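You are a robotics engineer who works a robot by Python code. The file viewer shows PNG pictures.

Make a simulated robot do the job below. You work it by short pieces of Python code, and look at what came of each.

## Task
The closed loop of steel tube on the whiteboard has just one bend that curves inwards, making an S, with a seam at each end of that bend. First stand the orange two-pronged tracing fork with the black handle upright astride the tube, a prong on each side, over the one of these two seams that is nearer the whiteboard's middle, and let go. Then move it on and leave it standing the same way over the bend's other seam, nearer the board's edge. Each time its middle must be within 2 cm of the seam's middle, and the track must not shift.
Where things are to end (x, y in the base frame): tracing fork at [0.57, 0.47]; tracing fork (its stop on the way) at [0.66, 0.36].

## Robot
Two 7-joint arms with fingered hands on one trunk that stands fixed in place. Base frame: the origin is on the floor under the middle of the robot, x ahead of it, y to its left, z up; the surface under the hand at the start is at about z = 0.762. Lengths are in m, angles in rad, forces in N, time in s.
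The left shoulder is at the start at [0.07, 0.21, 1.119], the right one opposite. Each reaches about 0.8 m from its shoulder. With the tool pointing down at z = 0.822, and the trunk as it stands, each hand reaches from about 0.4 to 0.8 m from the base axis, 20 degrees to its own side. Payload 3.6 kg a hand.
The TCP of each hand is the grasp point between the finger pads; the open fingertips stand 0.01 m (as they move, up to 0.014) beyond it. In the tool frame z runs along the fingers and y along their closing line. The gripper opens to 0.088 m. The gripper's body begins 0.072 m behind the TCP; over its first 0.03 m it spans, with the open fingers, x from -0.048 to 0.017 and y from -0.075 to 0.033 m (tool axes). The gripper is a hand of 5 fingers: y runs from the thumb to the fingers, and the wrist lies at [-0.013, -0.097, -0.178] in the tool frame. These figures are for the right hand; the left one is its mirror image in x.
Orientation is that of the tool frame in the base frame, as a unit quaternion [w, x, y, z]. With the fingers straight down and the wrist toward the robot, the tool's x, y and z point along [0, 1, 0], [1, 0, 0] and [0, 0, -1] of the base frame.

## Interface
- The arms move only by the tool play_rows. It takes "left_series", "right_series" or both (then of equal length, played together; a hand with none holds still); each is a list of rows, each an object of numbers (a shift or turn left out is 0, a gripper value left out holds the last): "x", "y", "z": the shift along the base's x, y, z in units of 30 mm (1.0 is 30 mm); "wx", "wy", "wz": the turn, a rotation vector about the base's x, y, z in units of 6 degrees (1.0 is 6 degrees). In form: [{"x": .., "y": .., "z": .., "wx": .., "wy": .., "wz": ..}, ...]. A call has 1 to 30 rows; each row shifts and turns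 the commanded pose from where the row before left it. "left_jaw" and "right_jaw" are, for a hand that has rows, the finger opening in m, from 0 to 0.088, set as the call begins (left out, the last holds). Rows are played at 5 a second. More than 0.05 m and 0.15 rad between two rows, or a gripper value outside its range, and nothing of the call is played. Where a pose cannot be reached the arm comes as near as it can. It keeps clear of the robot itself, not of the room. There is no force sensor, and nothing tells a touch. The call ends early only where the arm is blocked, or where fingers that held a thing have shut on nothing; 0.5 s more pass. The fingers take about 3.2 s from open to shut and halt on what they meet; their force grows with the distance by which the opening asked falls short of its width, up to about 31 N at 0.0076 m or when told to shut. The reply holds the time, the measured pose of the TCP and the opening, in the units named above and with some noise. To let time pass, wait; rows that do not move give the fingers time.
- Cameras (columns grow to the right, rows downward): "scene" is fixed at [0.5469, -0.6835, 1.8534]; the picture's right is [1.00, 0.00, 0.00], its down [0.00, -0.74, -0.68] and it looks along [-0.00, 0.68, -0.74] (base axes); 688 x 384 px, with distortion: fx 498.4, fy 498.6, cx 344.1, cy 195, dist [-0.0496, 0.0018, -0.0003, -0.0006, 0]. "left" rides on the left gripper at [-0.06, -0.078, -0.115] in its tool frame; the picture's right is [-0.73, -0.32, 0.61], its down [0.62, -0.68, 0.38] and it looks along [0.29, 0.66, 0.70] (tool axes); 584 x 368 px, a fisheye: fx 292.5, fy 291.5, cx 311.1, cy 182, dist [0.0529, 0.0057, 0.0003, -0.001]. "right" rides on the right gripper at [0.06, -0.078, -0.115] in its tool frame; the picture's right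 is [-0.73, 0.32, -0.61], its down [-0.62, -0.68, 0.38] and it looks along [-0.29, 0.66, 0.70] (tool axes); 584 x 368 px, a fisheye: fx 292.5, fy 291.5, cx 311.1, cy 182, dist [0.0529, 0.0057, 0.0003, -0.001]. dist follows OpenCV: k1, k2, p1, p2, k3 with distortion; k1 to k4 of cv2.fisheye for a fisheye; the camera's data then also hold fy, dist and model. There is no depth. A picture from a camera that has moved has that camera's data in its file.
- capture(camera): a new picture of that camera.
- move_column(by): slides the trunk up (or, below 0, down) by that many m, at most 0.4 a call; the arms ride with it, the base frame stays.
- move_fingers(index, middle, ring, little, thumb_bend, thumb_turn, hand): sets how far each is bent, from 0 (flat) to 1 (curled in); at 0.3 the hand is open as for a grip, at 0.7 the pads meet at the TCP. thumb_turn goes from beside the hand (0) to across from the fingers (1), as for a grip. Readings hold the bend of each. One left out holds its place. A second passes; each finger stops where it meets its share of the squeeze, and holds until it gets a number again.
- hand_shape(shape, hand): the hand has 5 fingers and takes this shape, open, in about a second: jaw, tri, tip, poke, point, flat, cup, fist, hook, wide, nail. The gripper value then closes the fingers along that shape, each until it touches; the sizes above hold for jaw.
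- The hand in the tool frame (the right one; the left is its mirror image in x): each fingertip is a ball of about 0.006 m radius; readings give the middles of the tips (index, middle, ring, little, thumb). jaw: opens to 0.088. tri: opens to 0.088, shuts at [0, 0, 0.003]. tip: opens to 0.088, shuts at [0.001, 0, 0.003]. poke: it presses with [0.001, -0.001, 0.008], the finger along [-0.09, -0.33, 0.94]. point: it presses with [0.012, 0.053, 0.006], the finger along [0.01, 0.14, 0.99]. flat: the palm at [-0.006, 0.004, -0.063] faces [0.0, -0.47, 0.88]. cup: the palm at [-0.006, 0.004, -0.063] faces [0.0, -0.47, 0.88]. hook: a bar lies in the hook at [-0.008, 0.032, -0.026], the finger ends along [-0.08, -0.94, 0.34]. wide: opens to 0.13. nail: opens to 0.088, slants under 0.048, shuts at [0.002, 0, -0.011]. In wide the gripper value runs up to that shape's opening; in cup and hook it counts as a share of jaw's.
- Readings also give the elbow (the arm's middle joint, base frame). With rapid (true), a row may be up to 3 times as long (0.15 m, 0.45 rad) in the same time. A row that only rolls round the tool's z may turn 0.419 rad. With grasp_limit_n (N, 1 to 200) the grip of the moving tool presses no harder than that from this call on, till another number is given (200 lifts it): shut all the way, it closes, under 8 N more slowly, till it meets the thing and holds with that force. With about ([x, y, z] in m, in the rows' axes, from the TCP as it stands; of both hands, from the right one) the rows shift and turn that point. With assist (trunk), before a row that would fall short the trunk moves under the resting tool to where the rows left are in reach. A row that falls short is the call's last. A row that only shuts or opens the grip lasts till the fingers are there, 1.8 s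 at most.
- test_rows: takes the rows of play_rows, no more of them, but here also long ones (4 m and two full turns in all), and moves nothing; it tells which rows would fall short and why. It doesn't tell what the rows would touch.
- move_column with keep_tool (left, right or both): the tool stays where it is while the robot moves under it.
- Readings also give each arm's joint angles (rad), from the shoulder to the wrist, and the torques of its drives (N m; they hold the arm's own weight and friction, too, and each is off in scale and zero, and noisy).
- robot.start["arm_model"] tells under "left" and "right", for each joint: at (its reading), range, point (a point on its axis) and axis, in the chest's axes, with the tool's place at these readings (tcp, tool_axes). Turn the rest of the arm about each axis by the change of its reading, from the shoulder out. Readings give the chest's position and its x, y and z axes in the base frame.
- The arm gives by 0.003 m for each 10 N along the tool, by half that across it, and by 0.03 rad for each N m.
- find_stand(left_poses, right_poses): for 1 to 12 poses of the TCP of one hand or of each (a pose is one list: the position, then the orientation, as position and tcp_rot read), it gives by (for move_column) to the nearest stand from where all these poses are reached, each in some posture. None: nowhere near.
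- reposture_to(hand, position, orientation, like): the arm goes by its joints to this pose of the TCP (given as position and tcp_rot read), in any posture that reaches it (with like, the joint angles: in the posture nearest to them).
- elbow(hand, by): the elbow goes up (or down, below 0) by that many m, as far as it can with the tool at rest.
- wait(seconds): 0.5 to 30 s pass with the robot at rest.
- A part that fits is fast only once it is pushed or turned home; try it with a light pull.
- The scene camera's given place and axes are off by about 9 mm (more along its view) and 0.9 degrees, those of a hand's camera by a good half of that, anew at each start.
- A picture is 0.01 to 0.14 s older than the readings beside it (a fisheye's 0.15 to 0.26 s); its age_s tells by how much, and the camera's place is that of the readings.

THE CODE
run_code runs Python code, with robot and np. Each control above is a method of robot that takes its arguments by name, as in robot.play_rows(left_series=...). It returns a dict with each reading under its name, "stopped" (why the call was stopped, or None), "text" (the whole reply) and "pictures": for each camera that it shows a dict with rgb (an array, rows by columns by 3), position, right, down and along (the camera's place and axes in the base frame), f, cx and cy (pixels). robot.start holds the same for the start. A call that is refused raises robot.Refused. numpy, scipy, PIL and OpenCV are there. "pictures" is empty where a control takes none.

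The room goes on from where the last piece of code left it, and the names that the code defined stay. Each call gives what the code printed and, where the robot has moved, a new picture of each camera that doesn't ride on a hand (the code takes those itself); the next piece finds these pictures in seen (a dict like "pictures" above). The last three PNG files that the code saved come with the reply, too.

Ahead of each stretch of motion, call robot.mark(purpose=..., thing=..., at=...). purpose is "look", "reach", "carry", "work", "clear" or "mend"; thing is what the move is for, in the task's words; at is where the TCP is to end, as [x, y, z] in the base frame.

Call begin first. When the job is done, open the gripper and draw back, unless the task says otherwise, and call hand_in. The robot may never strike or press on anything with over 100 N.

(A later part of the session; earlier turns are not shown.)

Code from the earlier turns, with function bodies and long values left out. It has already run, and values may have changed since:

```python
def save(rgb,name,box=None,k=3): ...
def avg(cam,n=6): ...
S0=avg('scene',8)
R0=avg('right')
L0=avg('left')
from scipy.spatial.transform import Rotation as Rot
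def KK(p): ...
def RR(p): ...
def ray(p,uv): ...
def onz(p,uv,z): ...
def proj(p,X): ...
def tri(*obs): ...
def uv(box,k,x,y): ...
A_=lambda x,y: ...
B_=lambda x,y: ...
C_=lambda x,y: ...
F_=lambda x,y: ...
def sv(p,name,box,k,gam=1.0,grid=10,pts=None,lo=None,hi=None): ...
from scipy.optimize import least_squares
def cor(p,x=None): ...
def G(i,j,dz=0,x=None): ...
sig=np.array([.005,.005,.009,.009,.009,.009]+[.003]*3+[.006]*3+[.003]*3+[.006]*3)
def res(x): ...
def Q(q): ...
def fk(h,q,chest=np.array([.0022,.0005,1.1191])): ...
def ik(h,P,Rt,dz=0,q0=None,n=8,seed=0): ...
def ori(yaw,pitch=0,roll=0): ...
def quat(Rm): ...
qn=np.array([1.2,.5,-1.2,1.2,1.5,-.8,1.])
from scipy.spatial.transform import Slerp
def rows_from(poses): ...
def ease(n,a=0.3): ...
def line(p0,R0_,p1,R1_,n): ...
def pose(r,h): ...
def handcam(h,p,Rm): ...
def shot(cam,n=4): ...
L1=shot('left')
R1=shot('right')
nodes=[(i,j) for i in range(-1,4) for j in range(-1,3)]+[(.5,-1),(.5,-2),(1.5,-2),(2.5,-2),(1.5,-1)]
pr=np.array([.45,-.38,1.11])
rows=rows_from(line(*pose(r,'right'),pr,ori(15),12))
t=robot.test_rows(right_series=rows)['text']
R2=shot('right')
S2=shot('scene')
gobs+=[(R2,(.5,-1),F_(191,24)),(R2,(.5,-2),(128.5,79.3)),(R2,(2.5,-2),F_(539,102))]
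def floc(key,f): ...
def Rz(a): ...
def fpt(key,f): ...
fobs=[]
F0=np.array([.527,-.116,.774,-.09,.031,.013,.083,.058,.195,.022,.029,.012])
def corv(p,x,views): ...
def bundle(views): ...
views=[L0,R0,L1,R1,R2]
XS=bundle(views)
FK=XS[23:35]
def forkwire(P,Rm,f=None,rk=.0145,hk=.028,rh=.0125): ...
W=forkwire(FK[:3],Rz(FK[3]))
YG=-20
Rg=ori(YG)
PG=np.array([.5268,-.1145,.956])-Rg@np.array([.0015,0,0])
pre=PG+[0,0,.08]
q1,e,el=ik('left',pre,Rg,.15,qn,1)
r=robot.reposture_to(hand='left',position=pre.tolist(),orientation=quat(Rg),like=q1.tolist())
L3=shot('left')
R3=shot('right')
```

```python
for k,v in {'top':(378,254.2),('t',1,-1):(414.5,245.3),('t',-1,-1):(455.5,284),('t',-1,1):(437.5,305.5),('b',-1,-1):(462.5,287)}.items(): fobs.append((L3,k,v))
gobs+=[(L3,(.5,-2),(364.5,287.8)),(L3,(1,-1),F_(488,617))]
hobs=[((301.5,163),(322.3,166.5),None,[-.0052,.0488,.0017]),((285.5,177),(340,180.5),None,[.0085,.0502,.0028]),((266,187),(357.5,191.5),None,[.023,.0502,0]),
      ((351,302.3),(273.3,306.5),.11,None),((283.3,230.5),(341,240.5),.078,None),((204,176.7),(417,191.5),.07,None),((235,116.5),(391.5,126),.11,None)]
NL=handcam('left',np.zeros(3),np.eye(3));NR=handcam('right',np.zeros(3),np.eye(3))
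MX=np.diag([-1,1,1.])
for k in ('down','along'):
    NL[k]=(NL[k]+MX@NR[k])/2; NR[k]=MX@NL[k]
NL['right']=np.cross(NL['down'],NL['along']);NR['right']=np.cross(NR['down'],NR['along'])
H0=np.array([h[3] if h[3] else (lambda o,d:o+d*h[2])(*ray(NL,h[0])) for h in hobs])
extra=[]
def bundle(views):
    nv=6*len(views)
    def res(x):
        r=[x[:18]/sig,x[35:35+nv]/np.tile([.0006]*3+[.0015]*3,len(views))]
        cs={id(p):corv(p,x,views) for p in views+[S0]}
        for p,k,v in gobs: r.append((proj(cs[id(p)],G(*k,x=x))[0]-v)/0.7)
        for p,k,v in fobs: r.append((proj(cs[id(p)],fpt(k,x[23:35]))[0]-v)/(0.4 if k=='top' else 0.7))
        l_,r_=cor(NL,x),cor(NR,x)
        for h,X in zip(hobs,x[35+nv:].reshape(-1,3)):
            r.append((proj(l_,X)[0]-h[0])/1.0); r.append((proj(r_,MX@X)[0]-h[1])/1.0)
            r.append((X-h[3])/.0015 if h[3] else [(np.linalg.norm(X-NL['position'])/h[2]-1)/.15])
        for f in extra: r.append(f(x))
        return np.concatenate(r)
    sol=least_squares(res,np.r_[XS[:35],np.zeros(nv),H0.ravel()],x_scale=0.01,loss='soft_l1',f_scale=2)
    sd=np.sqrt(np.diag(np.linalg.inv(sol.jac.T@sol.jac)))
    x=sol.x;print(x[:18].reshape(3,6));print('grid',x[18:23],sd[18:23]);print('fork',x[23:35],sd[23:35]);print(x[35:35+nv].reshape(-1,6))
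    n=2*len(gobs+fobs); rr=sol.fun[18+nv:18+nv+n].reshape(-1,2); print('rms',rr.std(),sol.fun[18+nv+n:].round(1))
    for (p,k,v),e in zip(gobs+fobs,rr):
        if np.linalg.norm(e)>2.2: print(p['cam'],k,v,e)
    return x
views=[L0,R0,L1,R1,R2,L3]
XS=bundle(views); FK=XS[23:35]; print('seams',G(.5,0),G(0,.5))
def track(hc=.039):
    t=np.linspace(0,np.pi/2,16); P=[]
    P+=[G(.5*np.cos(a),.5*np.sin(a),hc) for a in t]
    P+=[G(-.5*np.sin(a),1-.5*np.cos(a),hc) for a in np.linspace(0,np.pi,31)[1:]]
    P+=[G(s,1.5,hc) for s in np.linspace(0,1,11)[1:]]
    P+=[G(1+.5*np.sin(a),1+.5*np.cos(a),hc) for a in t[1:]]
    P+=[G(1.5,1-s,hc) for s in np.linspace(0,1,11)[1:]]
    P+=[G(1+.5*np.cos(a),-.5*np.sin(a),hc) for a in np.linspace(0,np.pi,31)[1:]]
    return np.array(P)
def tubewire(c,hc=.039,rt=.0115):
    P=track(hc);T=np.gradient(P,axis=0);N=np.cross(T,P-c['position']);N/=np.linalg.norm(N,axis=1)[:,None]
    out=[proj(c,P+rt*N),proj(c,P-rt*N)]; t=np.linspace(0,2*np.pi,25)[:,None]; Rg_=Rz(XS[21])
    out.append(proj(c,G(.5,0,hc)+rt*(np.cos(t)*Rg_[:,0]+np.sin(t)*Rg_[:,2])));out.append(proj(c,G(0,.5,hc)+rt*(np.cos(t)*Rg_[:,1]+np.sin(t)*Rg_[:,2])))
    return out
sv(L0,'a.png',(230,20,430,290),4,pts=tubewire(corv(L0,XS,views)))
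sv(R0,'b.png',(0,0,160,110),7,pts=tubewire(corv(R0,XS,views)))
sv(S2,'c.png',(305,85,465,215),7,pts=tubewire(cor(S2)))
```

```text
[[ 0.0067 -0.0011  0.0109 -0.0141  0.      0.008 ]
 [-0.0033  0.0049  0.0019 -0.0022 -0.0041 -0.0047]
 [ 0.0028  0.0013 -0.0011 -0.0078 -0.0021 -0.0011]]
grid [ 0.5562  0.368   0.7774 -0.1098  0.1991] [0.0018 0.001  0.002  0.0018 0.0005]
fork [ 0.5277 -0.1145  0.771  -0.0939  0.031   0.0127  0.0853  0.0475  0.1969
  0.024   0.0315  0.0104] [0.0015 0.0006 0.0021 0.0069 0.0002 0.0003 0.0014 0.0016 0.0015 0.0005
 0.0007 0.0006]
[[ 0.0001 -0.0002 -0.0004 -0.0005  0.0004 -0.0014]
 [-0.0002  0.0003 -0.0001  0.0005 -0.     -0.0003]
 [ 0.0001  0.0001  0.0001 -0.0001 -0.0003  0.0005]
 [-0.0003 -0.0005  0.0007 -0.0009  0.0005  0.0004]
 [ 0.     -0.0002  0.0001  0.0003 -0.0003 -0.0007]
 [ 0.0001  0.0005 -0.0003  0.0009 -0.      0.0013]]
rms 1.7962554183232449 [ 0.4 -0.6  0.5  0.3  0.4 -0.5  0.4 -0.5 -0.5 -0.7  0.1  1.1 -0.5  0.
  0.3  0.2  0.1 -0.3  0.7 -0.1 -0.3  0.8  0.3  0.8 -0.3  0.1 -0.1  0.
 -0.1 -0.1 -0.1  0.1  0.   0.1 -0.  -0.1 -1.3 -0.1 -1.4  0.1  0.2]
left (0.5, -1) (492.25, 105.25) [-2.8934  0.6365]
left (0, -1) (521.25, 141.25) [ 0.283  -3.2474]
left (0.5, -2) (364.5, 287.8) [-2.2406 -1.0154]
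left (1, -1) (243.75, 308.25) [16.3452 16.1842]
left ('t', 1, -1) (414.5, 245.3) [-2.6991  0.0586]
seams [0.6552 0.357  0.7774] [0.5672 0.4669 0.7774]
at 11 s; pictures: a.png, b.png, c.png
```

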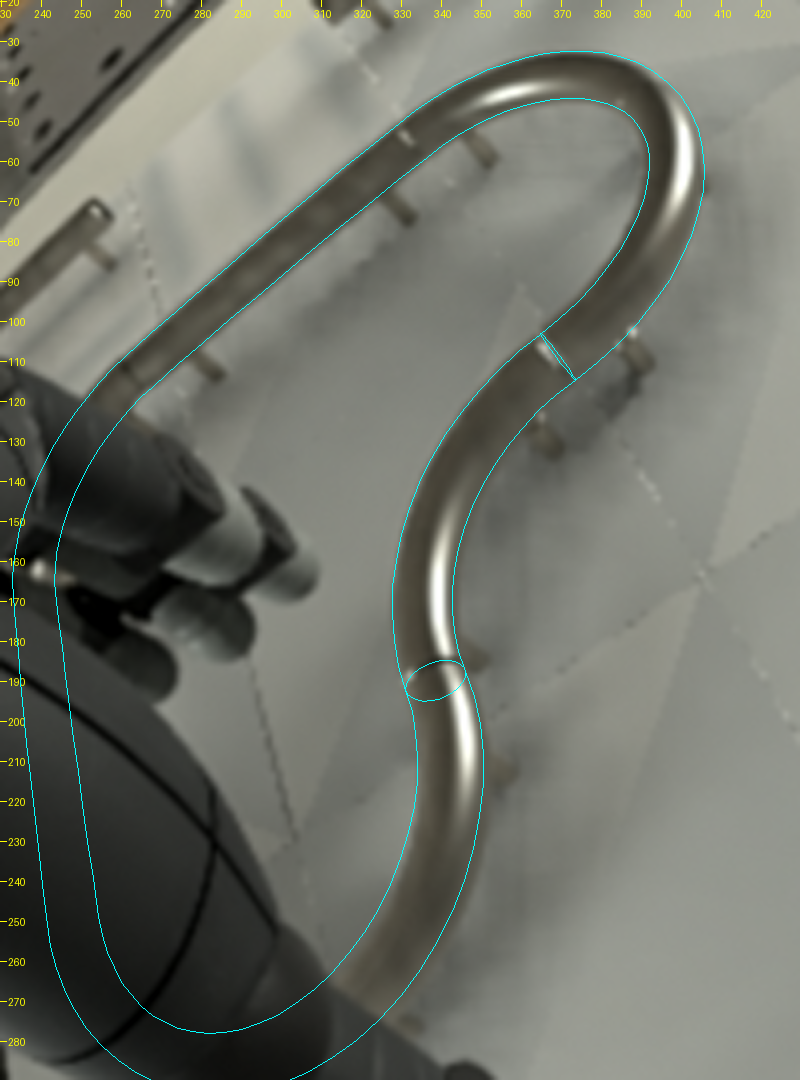

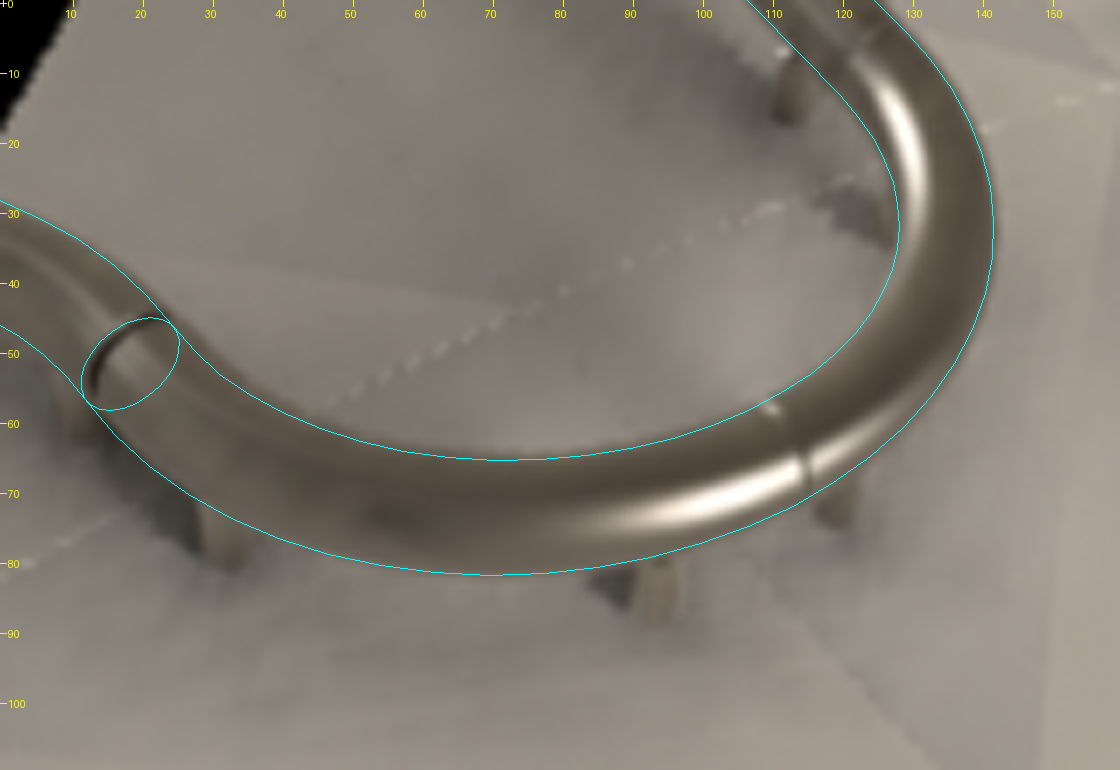

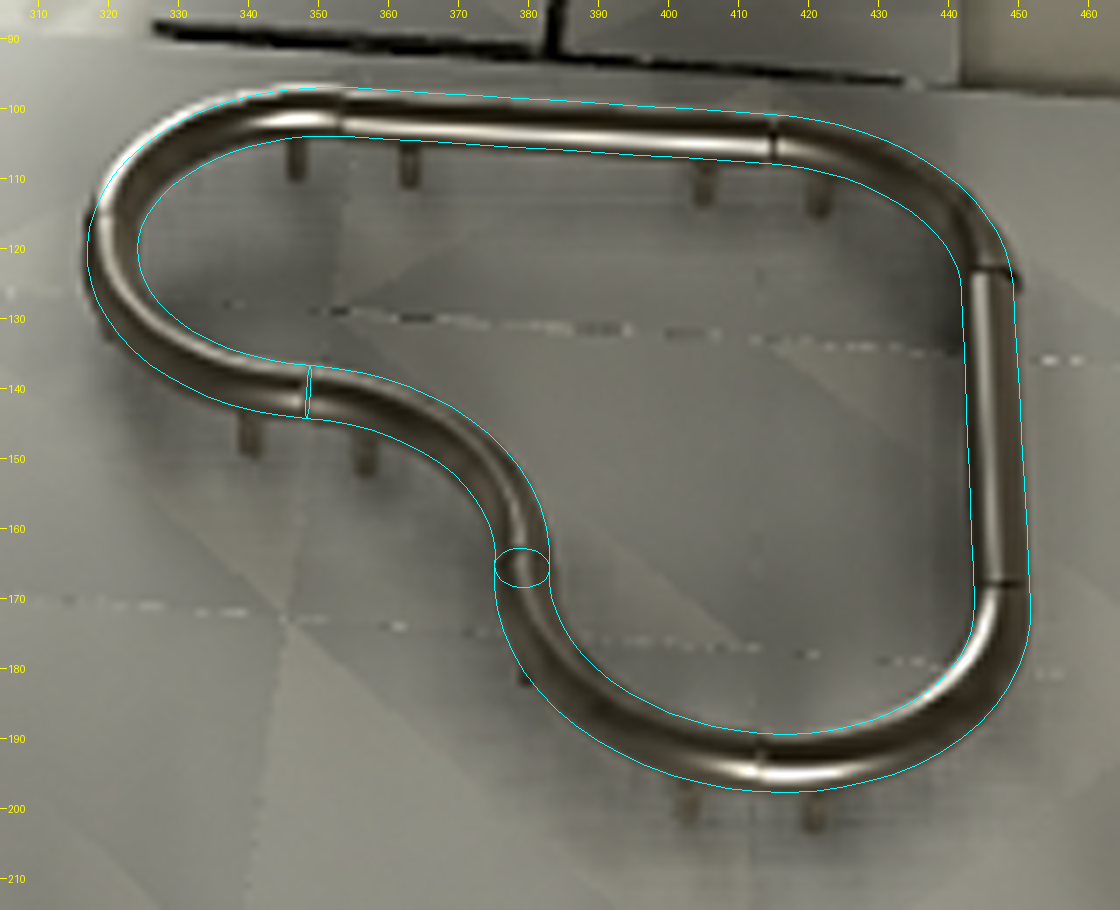

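```python
gobs=[g for g in gobs if not (g[0] is L3 and g[1]==(1,-1)) and not (g[0] is L1 and g[1] in [(.5,-1),(0,-1)])]
XS=bundle(views); FK=XS[23:35].copy(); print('seams',G(.5,0),G(0,.5))
W=forkwire(FK[:3],Rz(FK[3]),rk=.014)
PG=np.array([FK[0],FK[1],FK[2]+FK[8]-.013])-Rg@np.array([.0015,0,0]); print(PG)
cmd=(pre.copy(),Rg.copy())
def show(r):
    for k in ['t','stopped','left_position','left_tcp_rot','left_grip_width','left_bend','left_fingertips','left_joint angles','left_joint torques']: print(k,r[k])
def play(poses,**kw):
    global cmd,r
    rows=rows_from(poses)
    t=robot.test_rows(left_series=rows)['text']
    assert 'every row' in t,t
    r=robot.play_rows(left_series=rows,**kw); cmd=poses[-1]; show(r); print('cmd',cmd[0],np.round(quat(cmd[1]),3))
robot.mark(purpose='reach',thing='tracing fork',at=PG.tolist())
r=robot.hand_shape(shape='tri',hand='left'); show(r)
play(line(*cmd,PG,Rg,8),left_jaw=.05)
L4=shot('left');R4=shot('right');S4=shot('scene')
T=Q(r['left_tcp_rot']).apply(r['left_fingertips'])+r['left_position']
sv(L4,'a.png',(220,130,500,340),4,grid=20,pts=[proj(cor(L4),w) for w in W]+list(proj(cor(L4),T)),gam=.7); sv(R4,'b.png',(50,0,200,150),6,gam=.7,pts=list(proj(cor(R4),T))); sv(S4,'c.png',(290,230,390,340),9,gam=.7,pts=list(proj(cor(S4),T)))
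```

```text
[[ 0.0068 -0.0011  0.011  -0.0141  0.0002  0.0086]
 [-0.0029  0.005   0.0015 -0.0007 -0.0059 -0.0018]
 [ 0.0027  0.0012 -0.0011 -0.0078 -0.0019 -0.001 ]]
grid [ 0.5565  0.3683  0.7772 -0.1105  0.1992] [0.0018 0.001  0.0019 0.0018 0.0005]
fork [ 0.5279 -0.1144  0.771  -0.0959  0.0309  0.0127  0.0853  0.0475  0.1969
  0.024   0.0315  0.0105] [0.0015 0.0006 0.0021 0.0068 0.0002 0.0003 0.0014 0.0016 0.0015 0.0005
 0.0007 0.0006]
[[ 0.0001 -0.0002 -0.0006 -0.0007  0.0004 -0.0006]
 [-0.      0.0003 -0.0001  0.0005  0.     -0.0003]
 [-0.      0.      0.     -0.0003  0.0001  0.0006]
 [-0.0002 -0.0005  0.0007 -0.0009  0.0005  0.0004]
 [ 0.0001 -0.0002  0.0001  0.0003 -0.0003 -0.0008]
 [-0.      0.0005 -0.0001  0.0013 -0.0008  0.0002]]
rms 0.7355748165709022 [ 0.4 -0.5  0.5  0.2  0.3 -0.4  0.4 -0.4 -0.4 -0.7  0.   1.  -0.5  0.
  0.4  0.3  0.2 -0.4  0.6 -0.1 -0.3  0.7  0.   0.8 -0.   0.2 -0.2 -0.
 -0.2  0.   0.1  0.1  0.   0.1 -0.  -0.1 -1.4  0.  -1.4 -0.1  0.1]
left (0, 1) (347.75, 247.25) [2.1042 0.9194]
left ('t', 1, -1) (414.5, 245.3) [-2.3237  0.2103]
seams [0.6555 0.3573 0.7772] [0.5675 0.4673 0.7772]
[ 0.5274 -0.1158  0.9549]
t 12.1
stopped None
left_position [0.5272, -0.116, 1.0359]
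left_tcp_rot [-0.001, 0.819, 0.574, 0.0]
left_grip_width 0.0863
left_bend [0.31, 0.3, 0.92, 0.92, 0.3, 0.97]
left_fingertips [[-0.0073, 0.0488, 0.0021], [0.0072, 0.0496, 0.0033], [0.0209, -0.0071, -0.041], [0.031, -0.0071, -0.0461], [0.0003, -0.0499, 0.0018]]
left_joint angles [1.648, 0.087, -1.824, 1.569, 1.0, -1.103, 1.349]
left_joint torques [13.6, 0.81, 5.09, -0.52, -0.36, 0.08, 0.06]
t 14.3
stopped None
left_position [0.5273, -0.1168, 0.9552]
left_tcp_rot [-0.001, 0.819, 0.574, 0.0]
left_grip_width 0.0506
left_bend [0.47, 0.47, 0.95, 0.97, 0.47, 1.0]
left_fingertips [[-0.0065, 0.0311, 0.0039], [0.0072, 0.0314, 0.0027], [0.0212, -0.0058, -0.0456], [0.0308, -0.0071, -0.0525], [0.0003, -0.0326, 0.0031]]
left_joint angles [1.508, 0.045, -1.93, 1.477, 0.848, -1.0, 1.422]
left_joint torques [13.34, 0.0, 4.65, -0.16, -0.42, 0.15, 0.05]
cmd [ 0.5274 -0.1158  0.9549] [0.    0.819 0.574 0.   ]
at 14 s; pictures: scene, a.png, b.png, c.png
```

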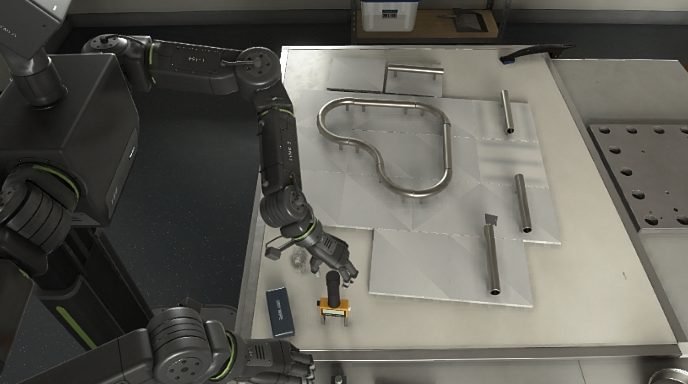

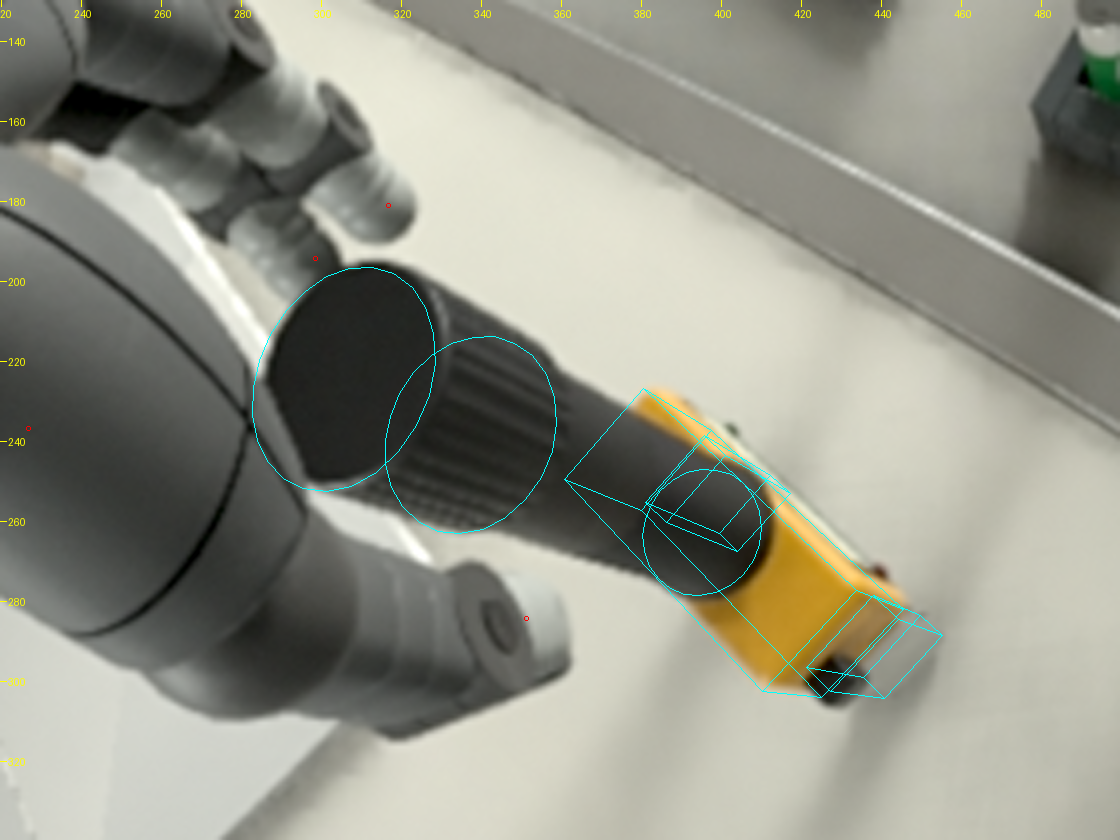

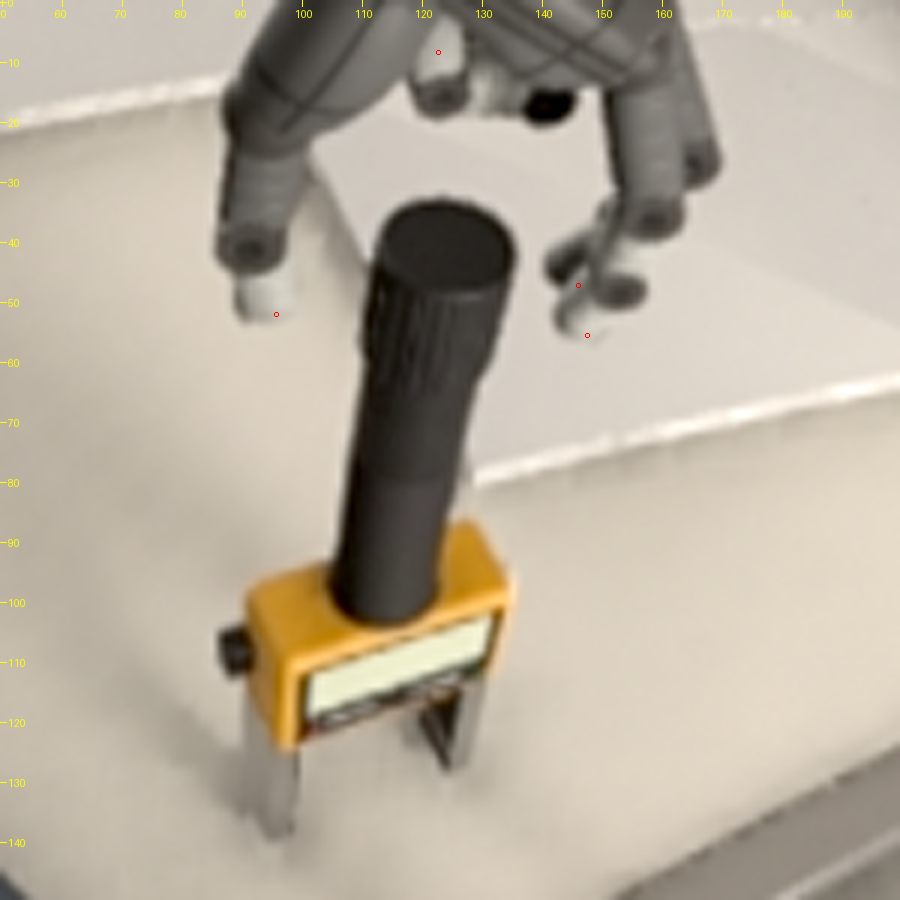

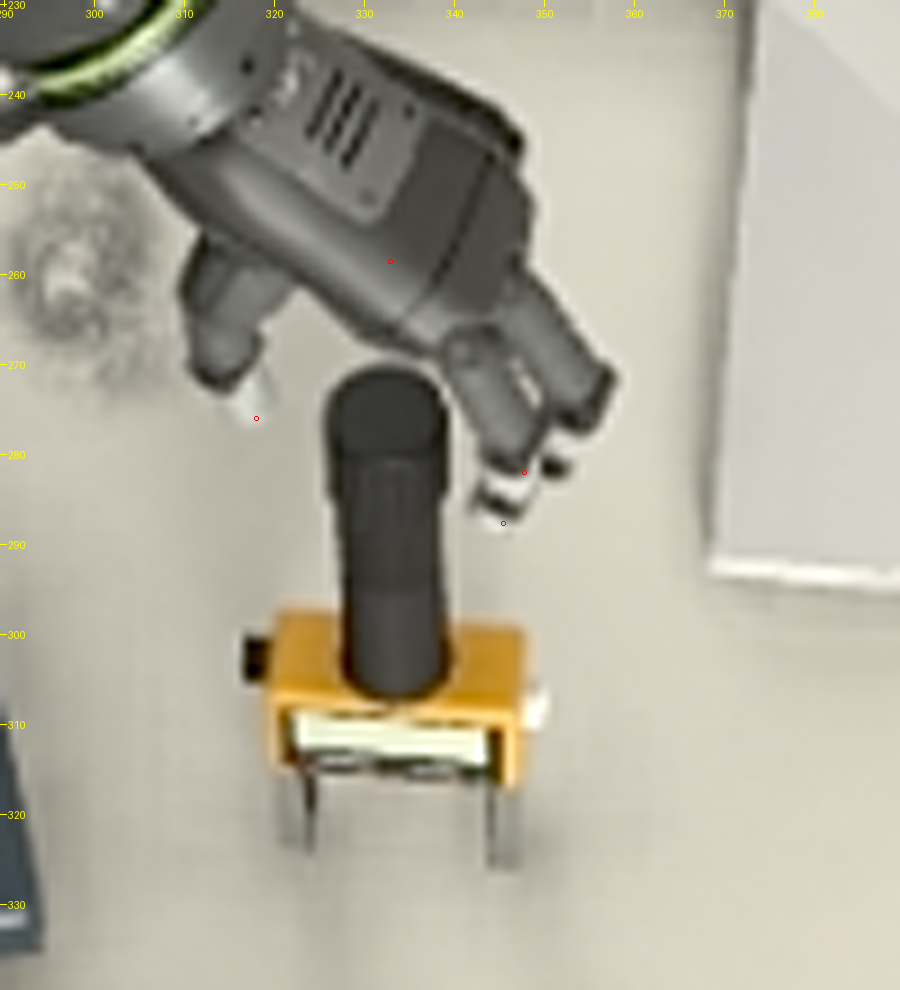

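```python
PG2=PG+Rg@np.array([.0012,0,.001])
robot.mark(purpose='reach',thing='tracing fork',at=PG2.tolist())
play([cmd]+[(PG2,Rg)]*7,left_jaw=0.0,grasp_limit_n=18)
L5=shot('left');R5=shot('right');S5=shot('scene')
show(robot.capture(camera='left'))
sv(L5,'a.png',(220,130,500,340),4,grid=20,pts=[proj(cor(L5),w) for w in W],gam=.7); sv(R5,'b.png',(50,0,200,150),6,gam=.7,pts=[proj(cor(R5),w) for w in W]); sv(S5,'c.png',(290,230,390,340),9,gam=.7,pts=[proj(cor(S5),w) for w in W])
```

```text
t 16.3
stopped None
left_position [0.5276, -0.1156, 0.9541]
left_tcp_rot [-0.001, 0.819, 0.574, 0.0]
left_grip_width 0.0191
left_bend [0.61, 0.62, 0.98, 0.99, 0.59, 1.0]
left_fingertips [[-0.008, 0.0148, 0.003], [0.0089, 0.0153, 0.0028], [0.0209, -0.0057, -0.0503], [0.0302, -0.007, -0.0562], [0.0004, -0.0179, 0.0013]]
left_joint angles [1.506, 0.047, -1.93, 1.477, 0.845, -0.998, 1.424]
left_joint torques [13.91, 0.38, 5.24, 0.19, -0.36, 0.08, 0.08]
cmd [ 0.5278 -0.1147  0.9539] [0.    0.819 0.574 0.   ]
Traceback (most recent call last):
  File "code17", line 6, in <module>
    show(robot.capture(camera='left'))
    ~~~~^^^^^^^^^^^^^^^^^^^^^^^^^^^^^^
  File "code16", line 8, in show
    for k in ['t','stopped','left_position','left_tcp_rot','left_grip_width','left_bend','left_fingertips','left_joint angles','left_joint torques']: print(k,r[k])
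                                                                                                                                                              ~^^^
KeyError: 't'
at 16 s; pictures: scene
```

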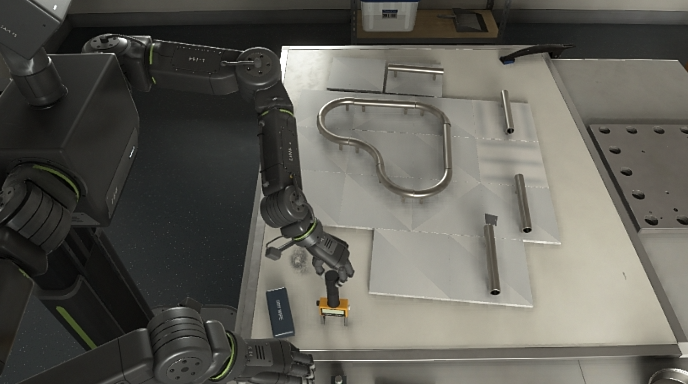

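```python
sv(L5,'a.png',(220,130,500,340),4,grid=20,pts=[proj(cor(L5),w) for w in W],gam=.7); sv(R5,'b.png',(50,0,200,150),6,gam=.7,pts=[proj(cor(R5),w) for w in W]); sv(S5,'c.png',(290,230,390,340),9,gam=.7,pts=[proj(cor(S5),w) for w in W])
```

```text
at 16 s; pictures: a.png, b.png, c.png
```

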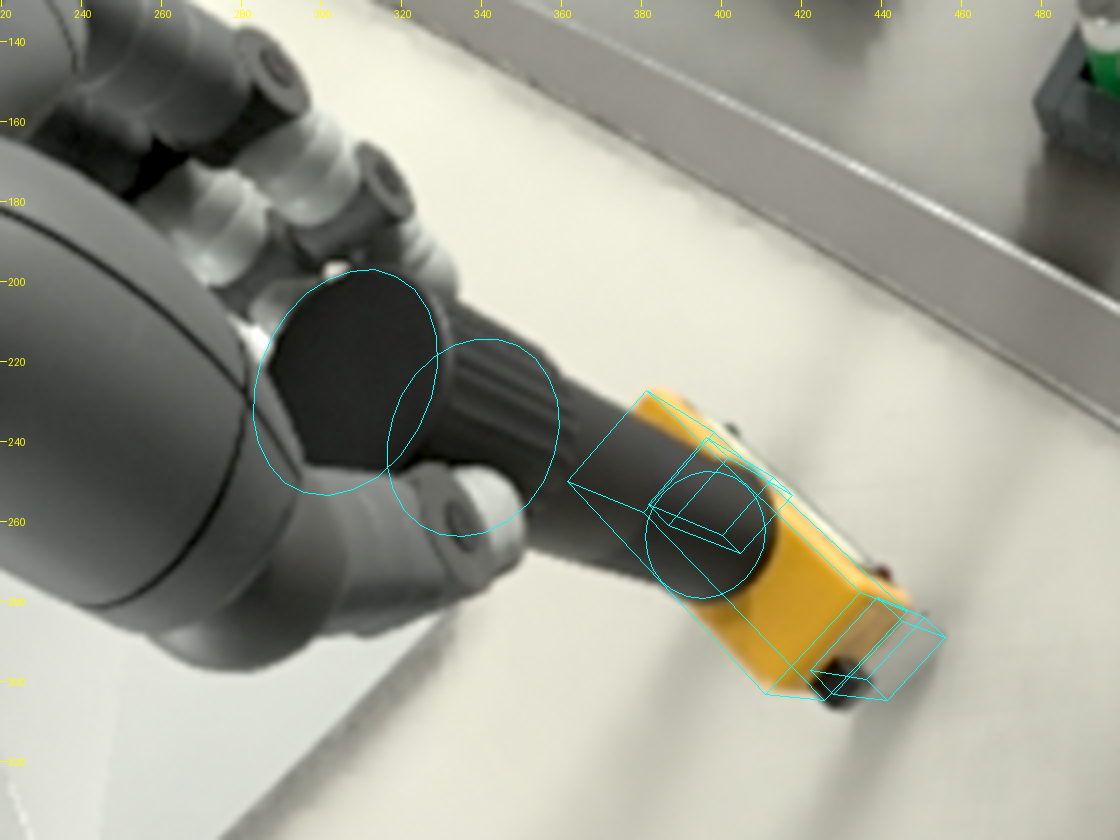

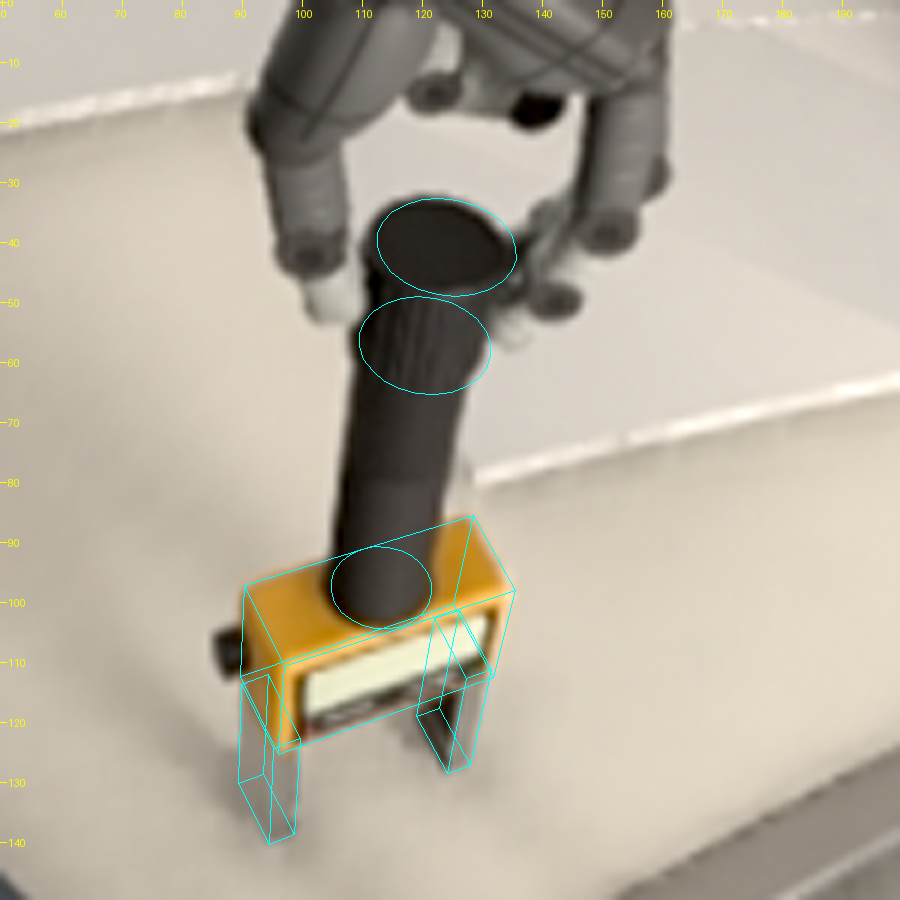

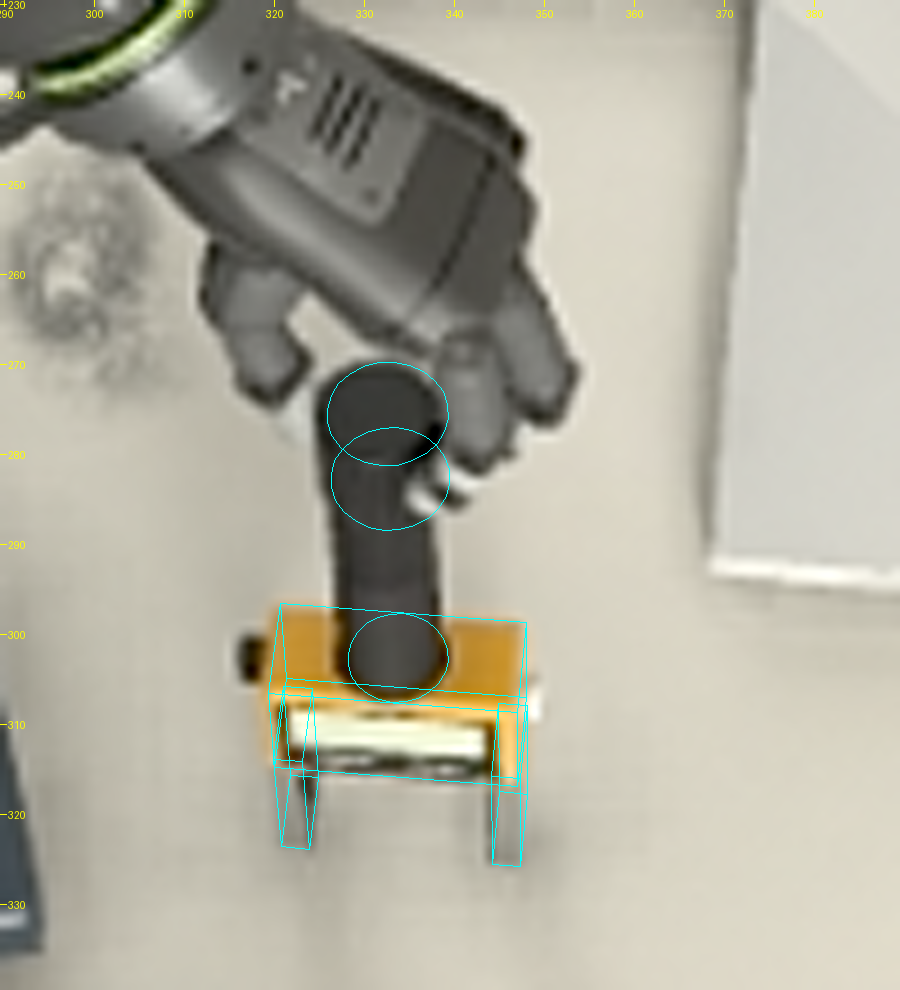

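```python
PL=PG2+[0.002,0.008,.05]
robot.mark(purpose='carry',thing='tracing fork',at=PL.tolist())
play(line(*cmd,PL,Rg,6))
L6=shot('left');R6=shot('right');S6=shot('scene'); r6=r
W6=forkwire(FK[:3]+PL-PG2,Rz(FK[3]),rk=.014)
sv(L6,'a.png',(220,130,500,340),4,grid=20,pts=[proj(cor(L6),w) for w in W6],gam=.7); sv(R6,'b.png',(50,0,200,150),6,gam=.7,pts=[proj(cor(R6),w) for w in W6]); sv(S6,'c.png',(290,230,390,340),9,gam=.7,pts=[proj(cor(S6),w) for w in W6])
```

```text
t 18.0
stopped None
left_position [0.5302, -0.1075, 1.0039]
left_tcp_rot [-0.001, 0.819, 0.574, -0.001]
left_grip_width 0.0188
left_bend [0.61, 0.62, 1.0, 1.0, 0.59, 1.0]
left_fingertips [[-0.008, 0.0148, 0.003], [0.0089, 0.0153, 0.0028], [0.021, -0.0051, -0.0545], [0.0309, -0.0046, -0.0601], [0.0004, -0.0179, 0.0013]]
left_joint angles [1.59, 0.103, -1.862, 1.56, 0.93, -1.059, 1.37]
left_joint torques [14.75, 1.54, 6.09, 0.03, -0.45, 0.09, 0.07]
cmd [ 0.5298 -0.1067  1.0039] [0.    0.819 0.574 0.   ]
at 18 s; pictures: scene, a.png, b.png, c.png
```

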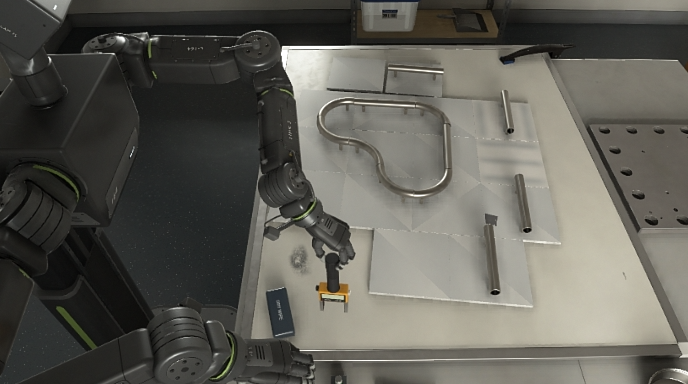

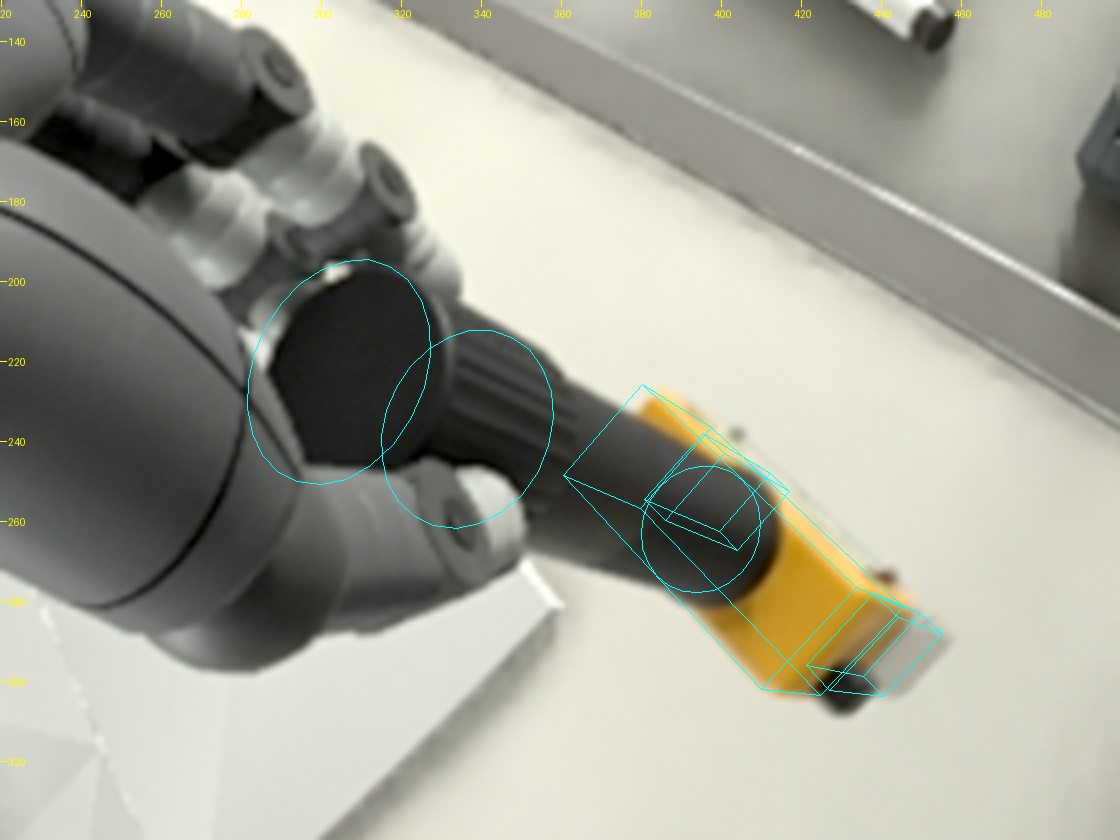

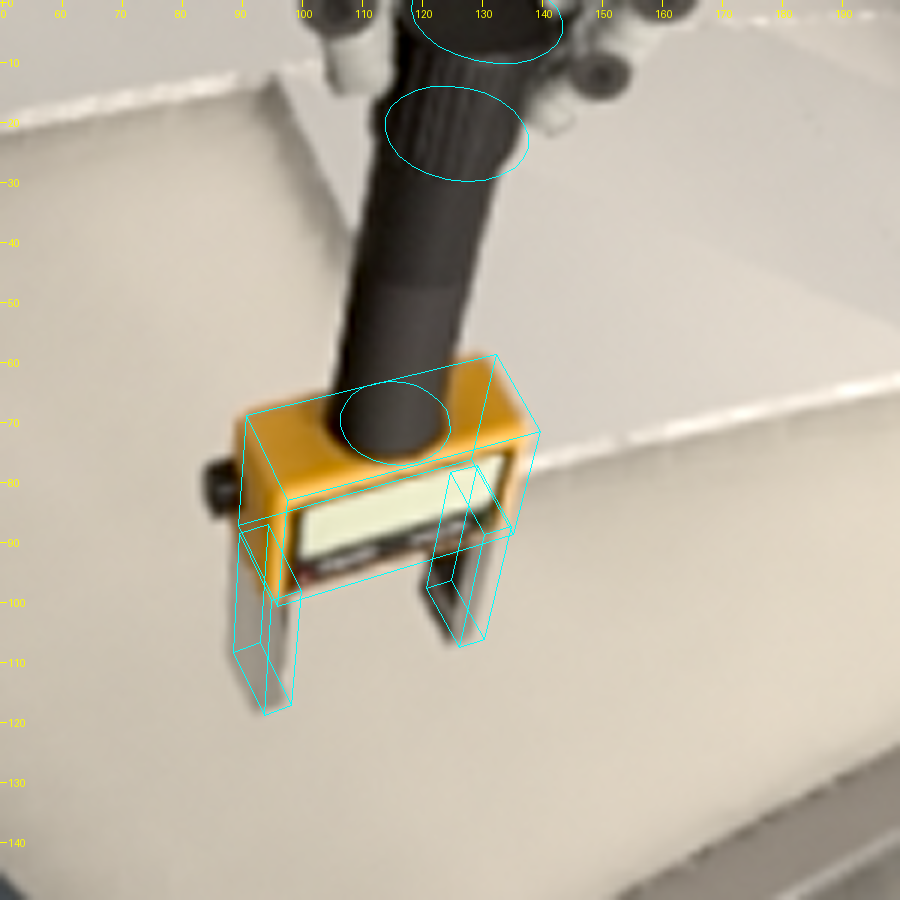

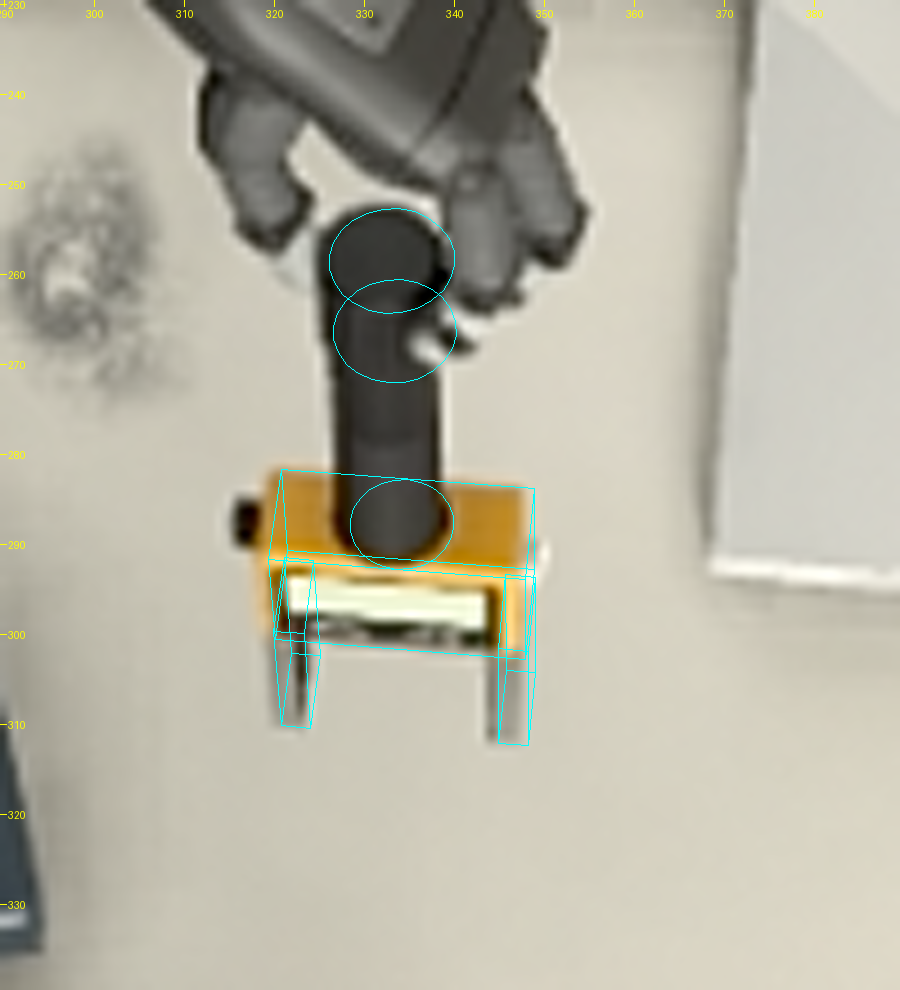

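```python
OFF=np.array([.0005,-.001,.183]); RF=Rg.T@Rz(FK[3])
def tcp_for(foot,yaw):
    Rt=Rz(yaw)@RF.T; return foot-Rt@OFF,Rt
def fork_of(p,Rt): return p+Rt@OFF,Rt@RF
def bez(pts,R0_,R1_,n,a=.35,r0=0,r1=1):
    from scipy.special import comb
    pts=np.array(pts);m=len(pts)-1;t=np.linspace(0,1,400)[:,None]
    C=sum(comb(m,i)*t**i*(1-t)**(m-i)*pts[i] for i in range(m+1)); s=np.r_[0,np.cumsum(np.linalg.norm(np.diff(C,axis=0),axis=1))]; s/=s[-1]
    sl=Slerp([0,1],Rot.from_matrix([R0_,R1_]))
    return [(np.array([np.interp(u,s,C[:,k]) for k in range(3)]),sl(np.clip((u-r0)/(r1-r0),0,1)).as_matrix()) for u in ease(n,a)]
T1,RT1=tcp_for(G(.5,0),XS[21]); A1=T1+[0,0,.07]; print(T1,A1)
path=bez([cmd[0],cmd[0]+[.02,.08,.05],A1+[-.03,-.1,.025],A1],cmd[1],RT1,18)
print(np.array([p for p,_ in path]))
robot.mark(purpose='carry',thing='tracing fork',at=A1.tolist())
play(path)
L7=shot('left');S7=shot('scene'); r7=r
def look(Lp,Sp,rr,box=(330,180,530,368),sbox=(325,95,425,195)):
    Wn=forkwire(*fork_of(*pose(rr,'left')),rk=.014)
    sv(Lp,'a.png',(200,0,584,368),3,grid=20,pts=[proj(cor(Lp),w) for w in Wn]+tubewire(cor(Lp))+list(proj(cor(Lp),[G(*n) for n in nodes])),gam=.8)
    sv(Lp,'b.png',box,5,gam=.9)
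    sv(Sp,'c.png',sbox,9,gam=.8,pts=[proj(cor(Sp),w) for w in Wn])
look(L7,S7,r7)
```

```text
[0.6563 0.3565 0.9602] [0.6563 0.3565 1.0302]
[[ 0.5298 -0.1067  1.0039]
 [ 0.5309 -0.1024  1.0064]
 [ 0.5339 -0.0905  1.0122]
 [ 0.5389 -0.0711  1.0194]
 [ 0.5457 -0.0452  1.0264]
 [ 0.5538 -0.0145  1.0326]
 [ 0.5628  0.0192  1.0376]
 [ 0.5721  0.0538  1.0412]
 [ 0.5814  0.0885  1.0438]
 [ 0.5909  0.1232  1.0454]
 [ 0.6004  0.158   1.0461]
 [ 0.6099  0.1927  1.0459]
 [ 0.6195  0.2274  1.045 ]
 [ 0.6289  0.2613  1.0431]
 [ 0.6377  0.2924  1.0405]
 [ 0.6452  0.3188  1.0372]
 [ 0.6511  0.339   1.034 ]
 [ 0.6549  0.3518  1.0313]
 [ 0.6563  0.3565  1.0302]]
t 23.2
stopped None
left_position [0.6548, 0.3563, 1.0309]
left_tcp_rot [0.0, 0.823, 0.568, -0.001]
left_grip_width 0.0189
left_bend [0.62, 0.62, 1.0, 1.0, 0.59, 1.0]
left_fingertips [[-0.0074, 0.015, 0.0034], [0.0073, 0.0153, 0.003], [0.0212, -0.0039, -0.0553], [0.0309, -0.0046, -0.0601], [0.0004, -0.0179, 0.0013]]
left_joint angles [1.58, 0.913, -1.791, 1.136, 1.796, -0.742, -0.211]
left_joint torques [14.88, 0.98, 5.25, -0.2, 0.12, 0.63, 0.11]
cmd [0.6563 0.3565 1.0302] [0.    0.823 0.568 0.   ]
at 23 s; pictures: scene, a.png, b.png, c.png
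```

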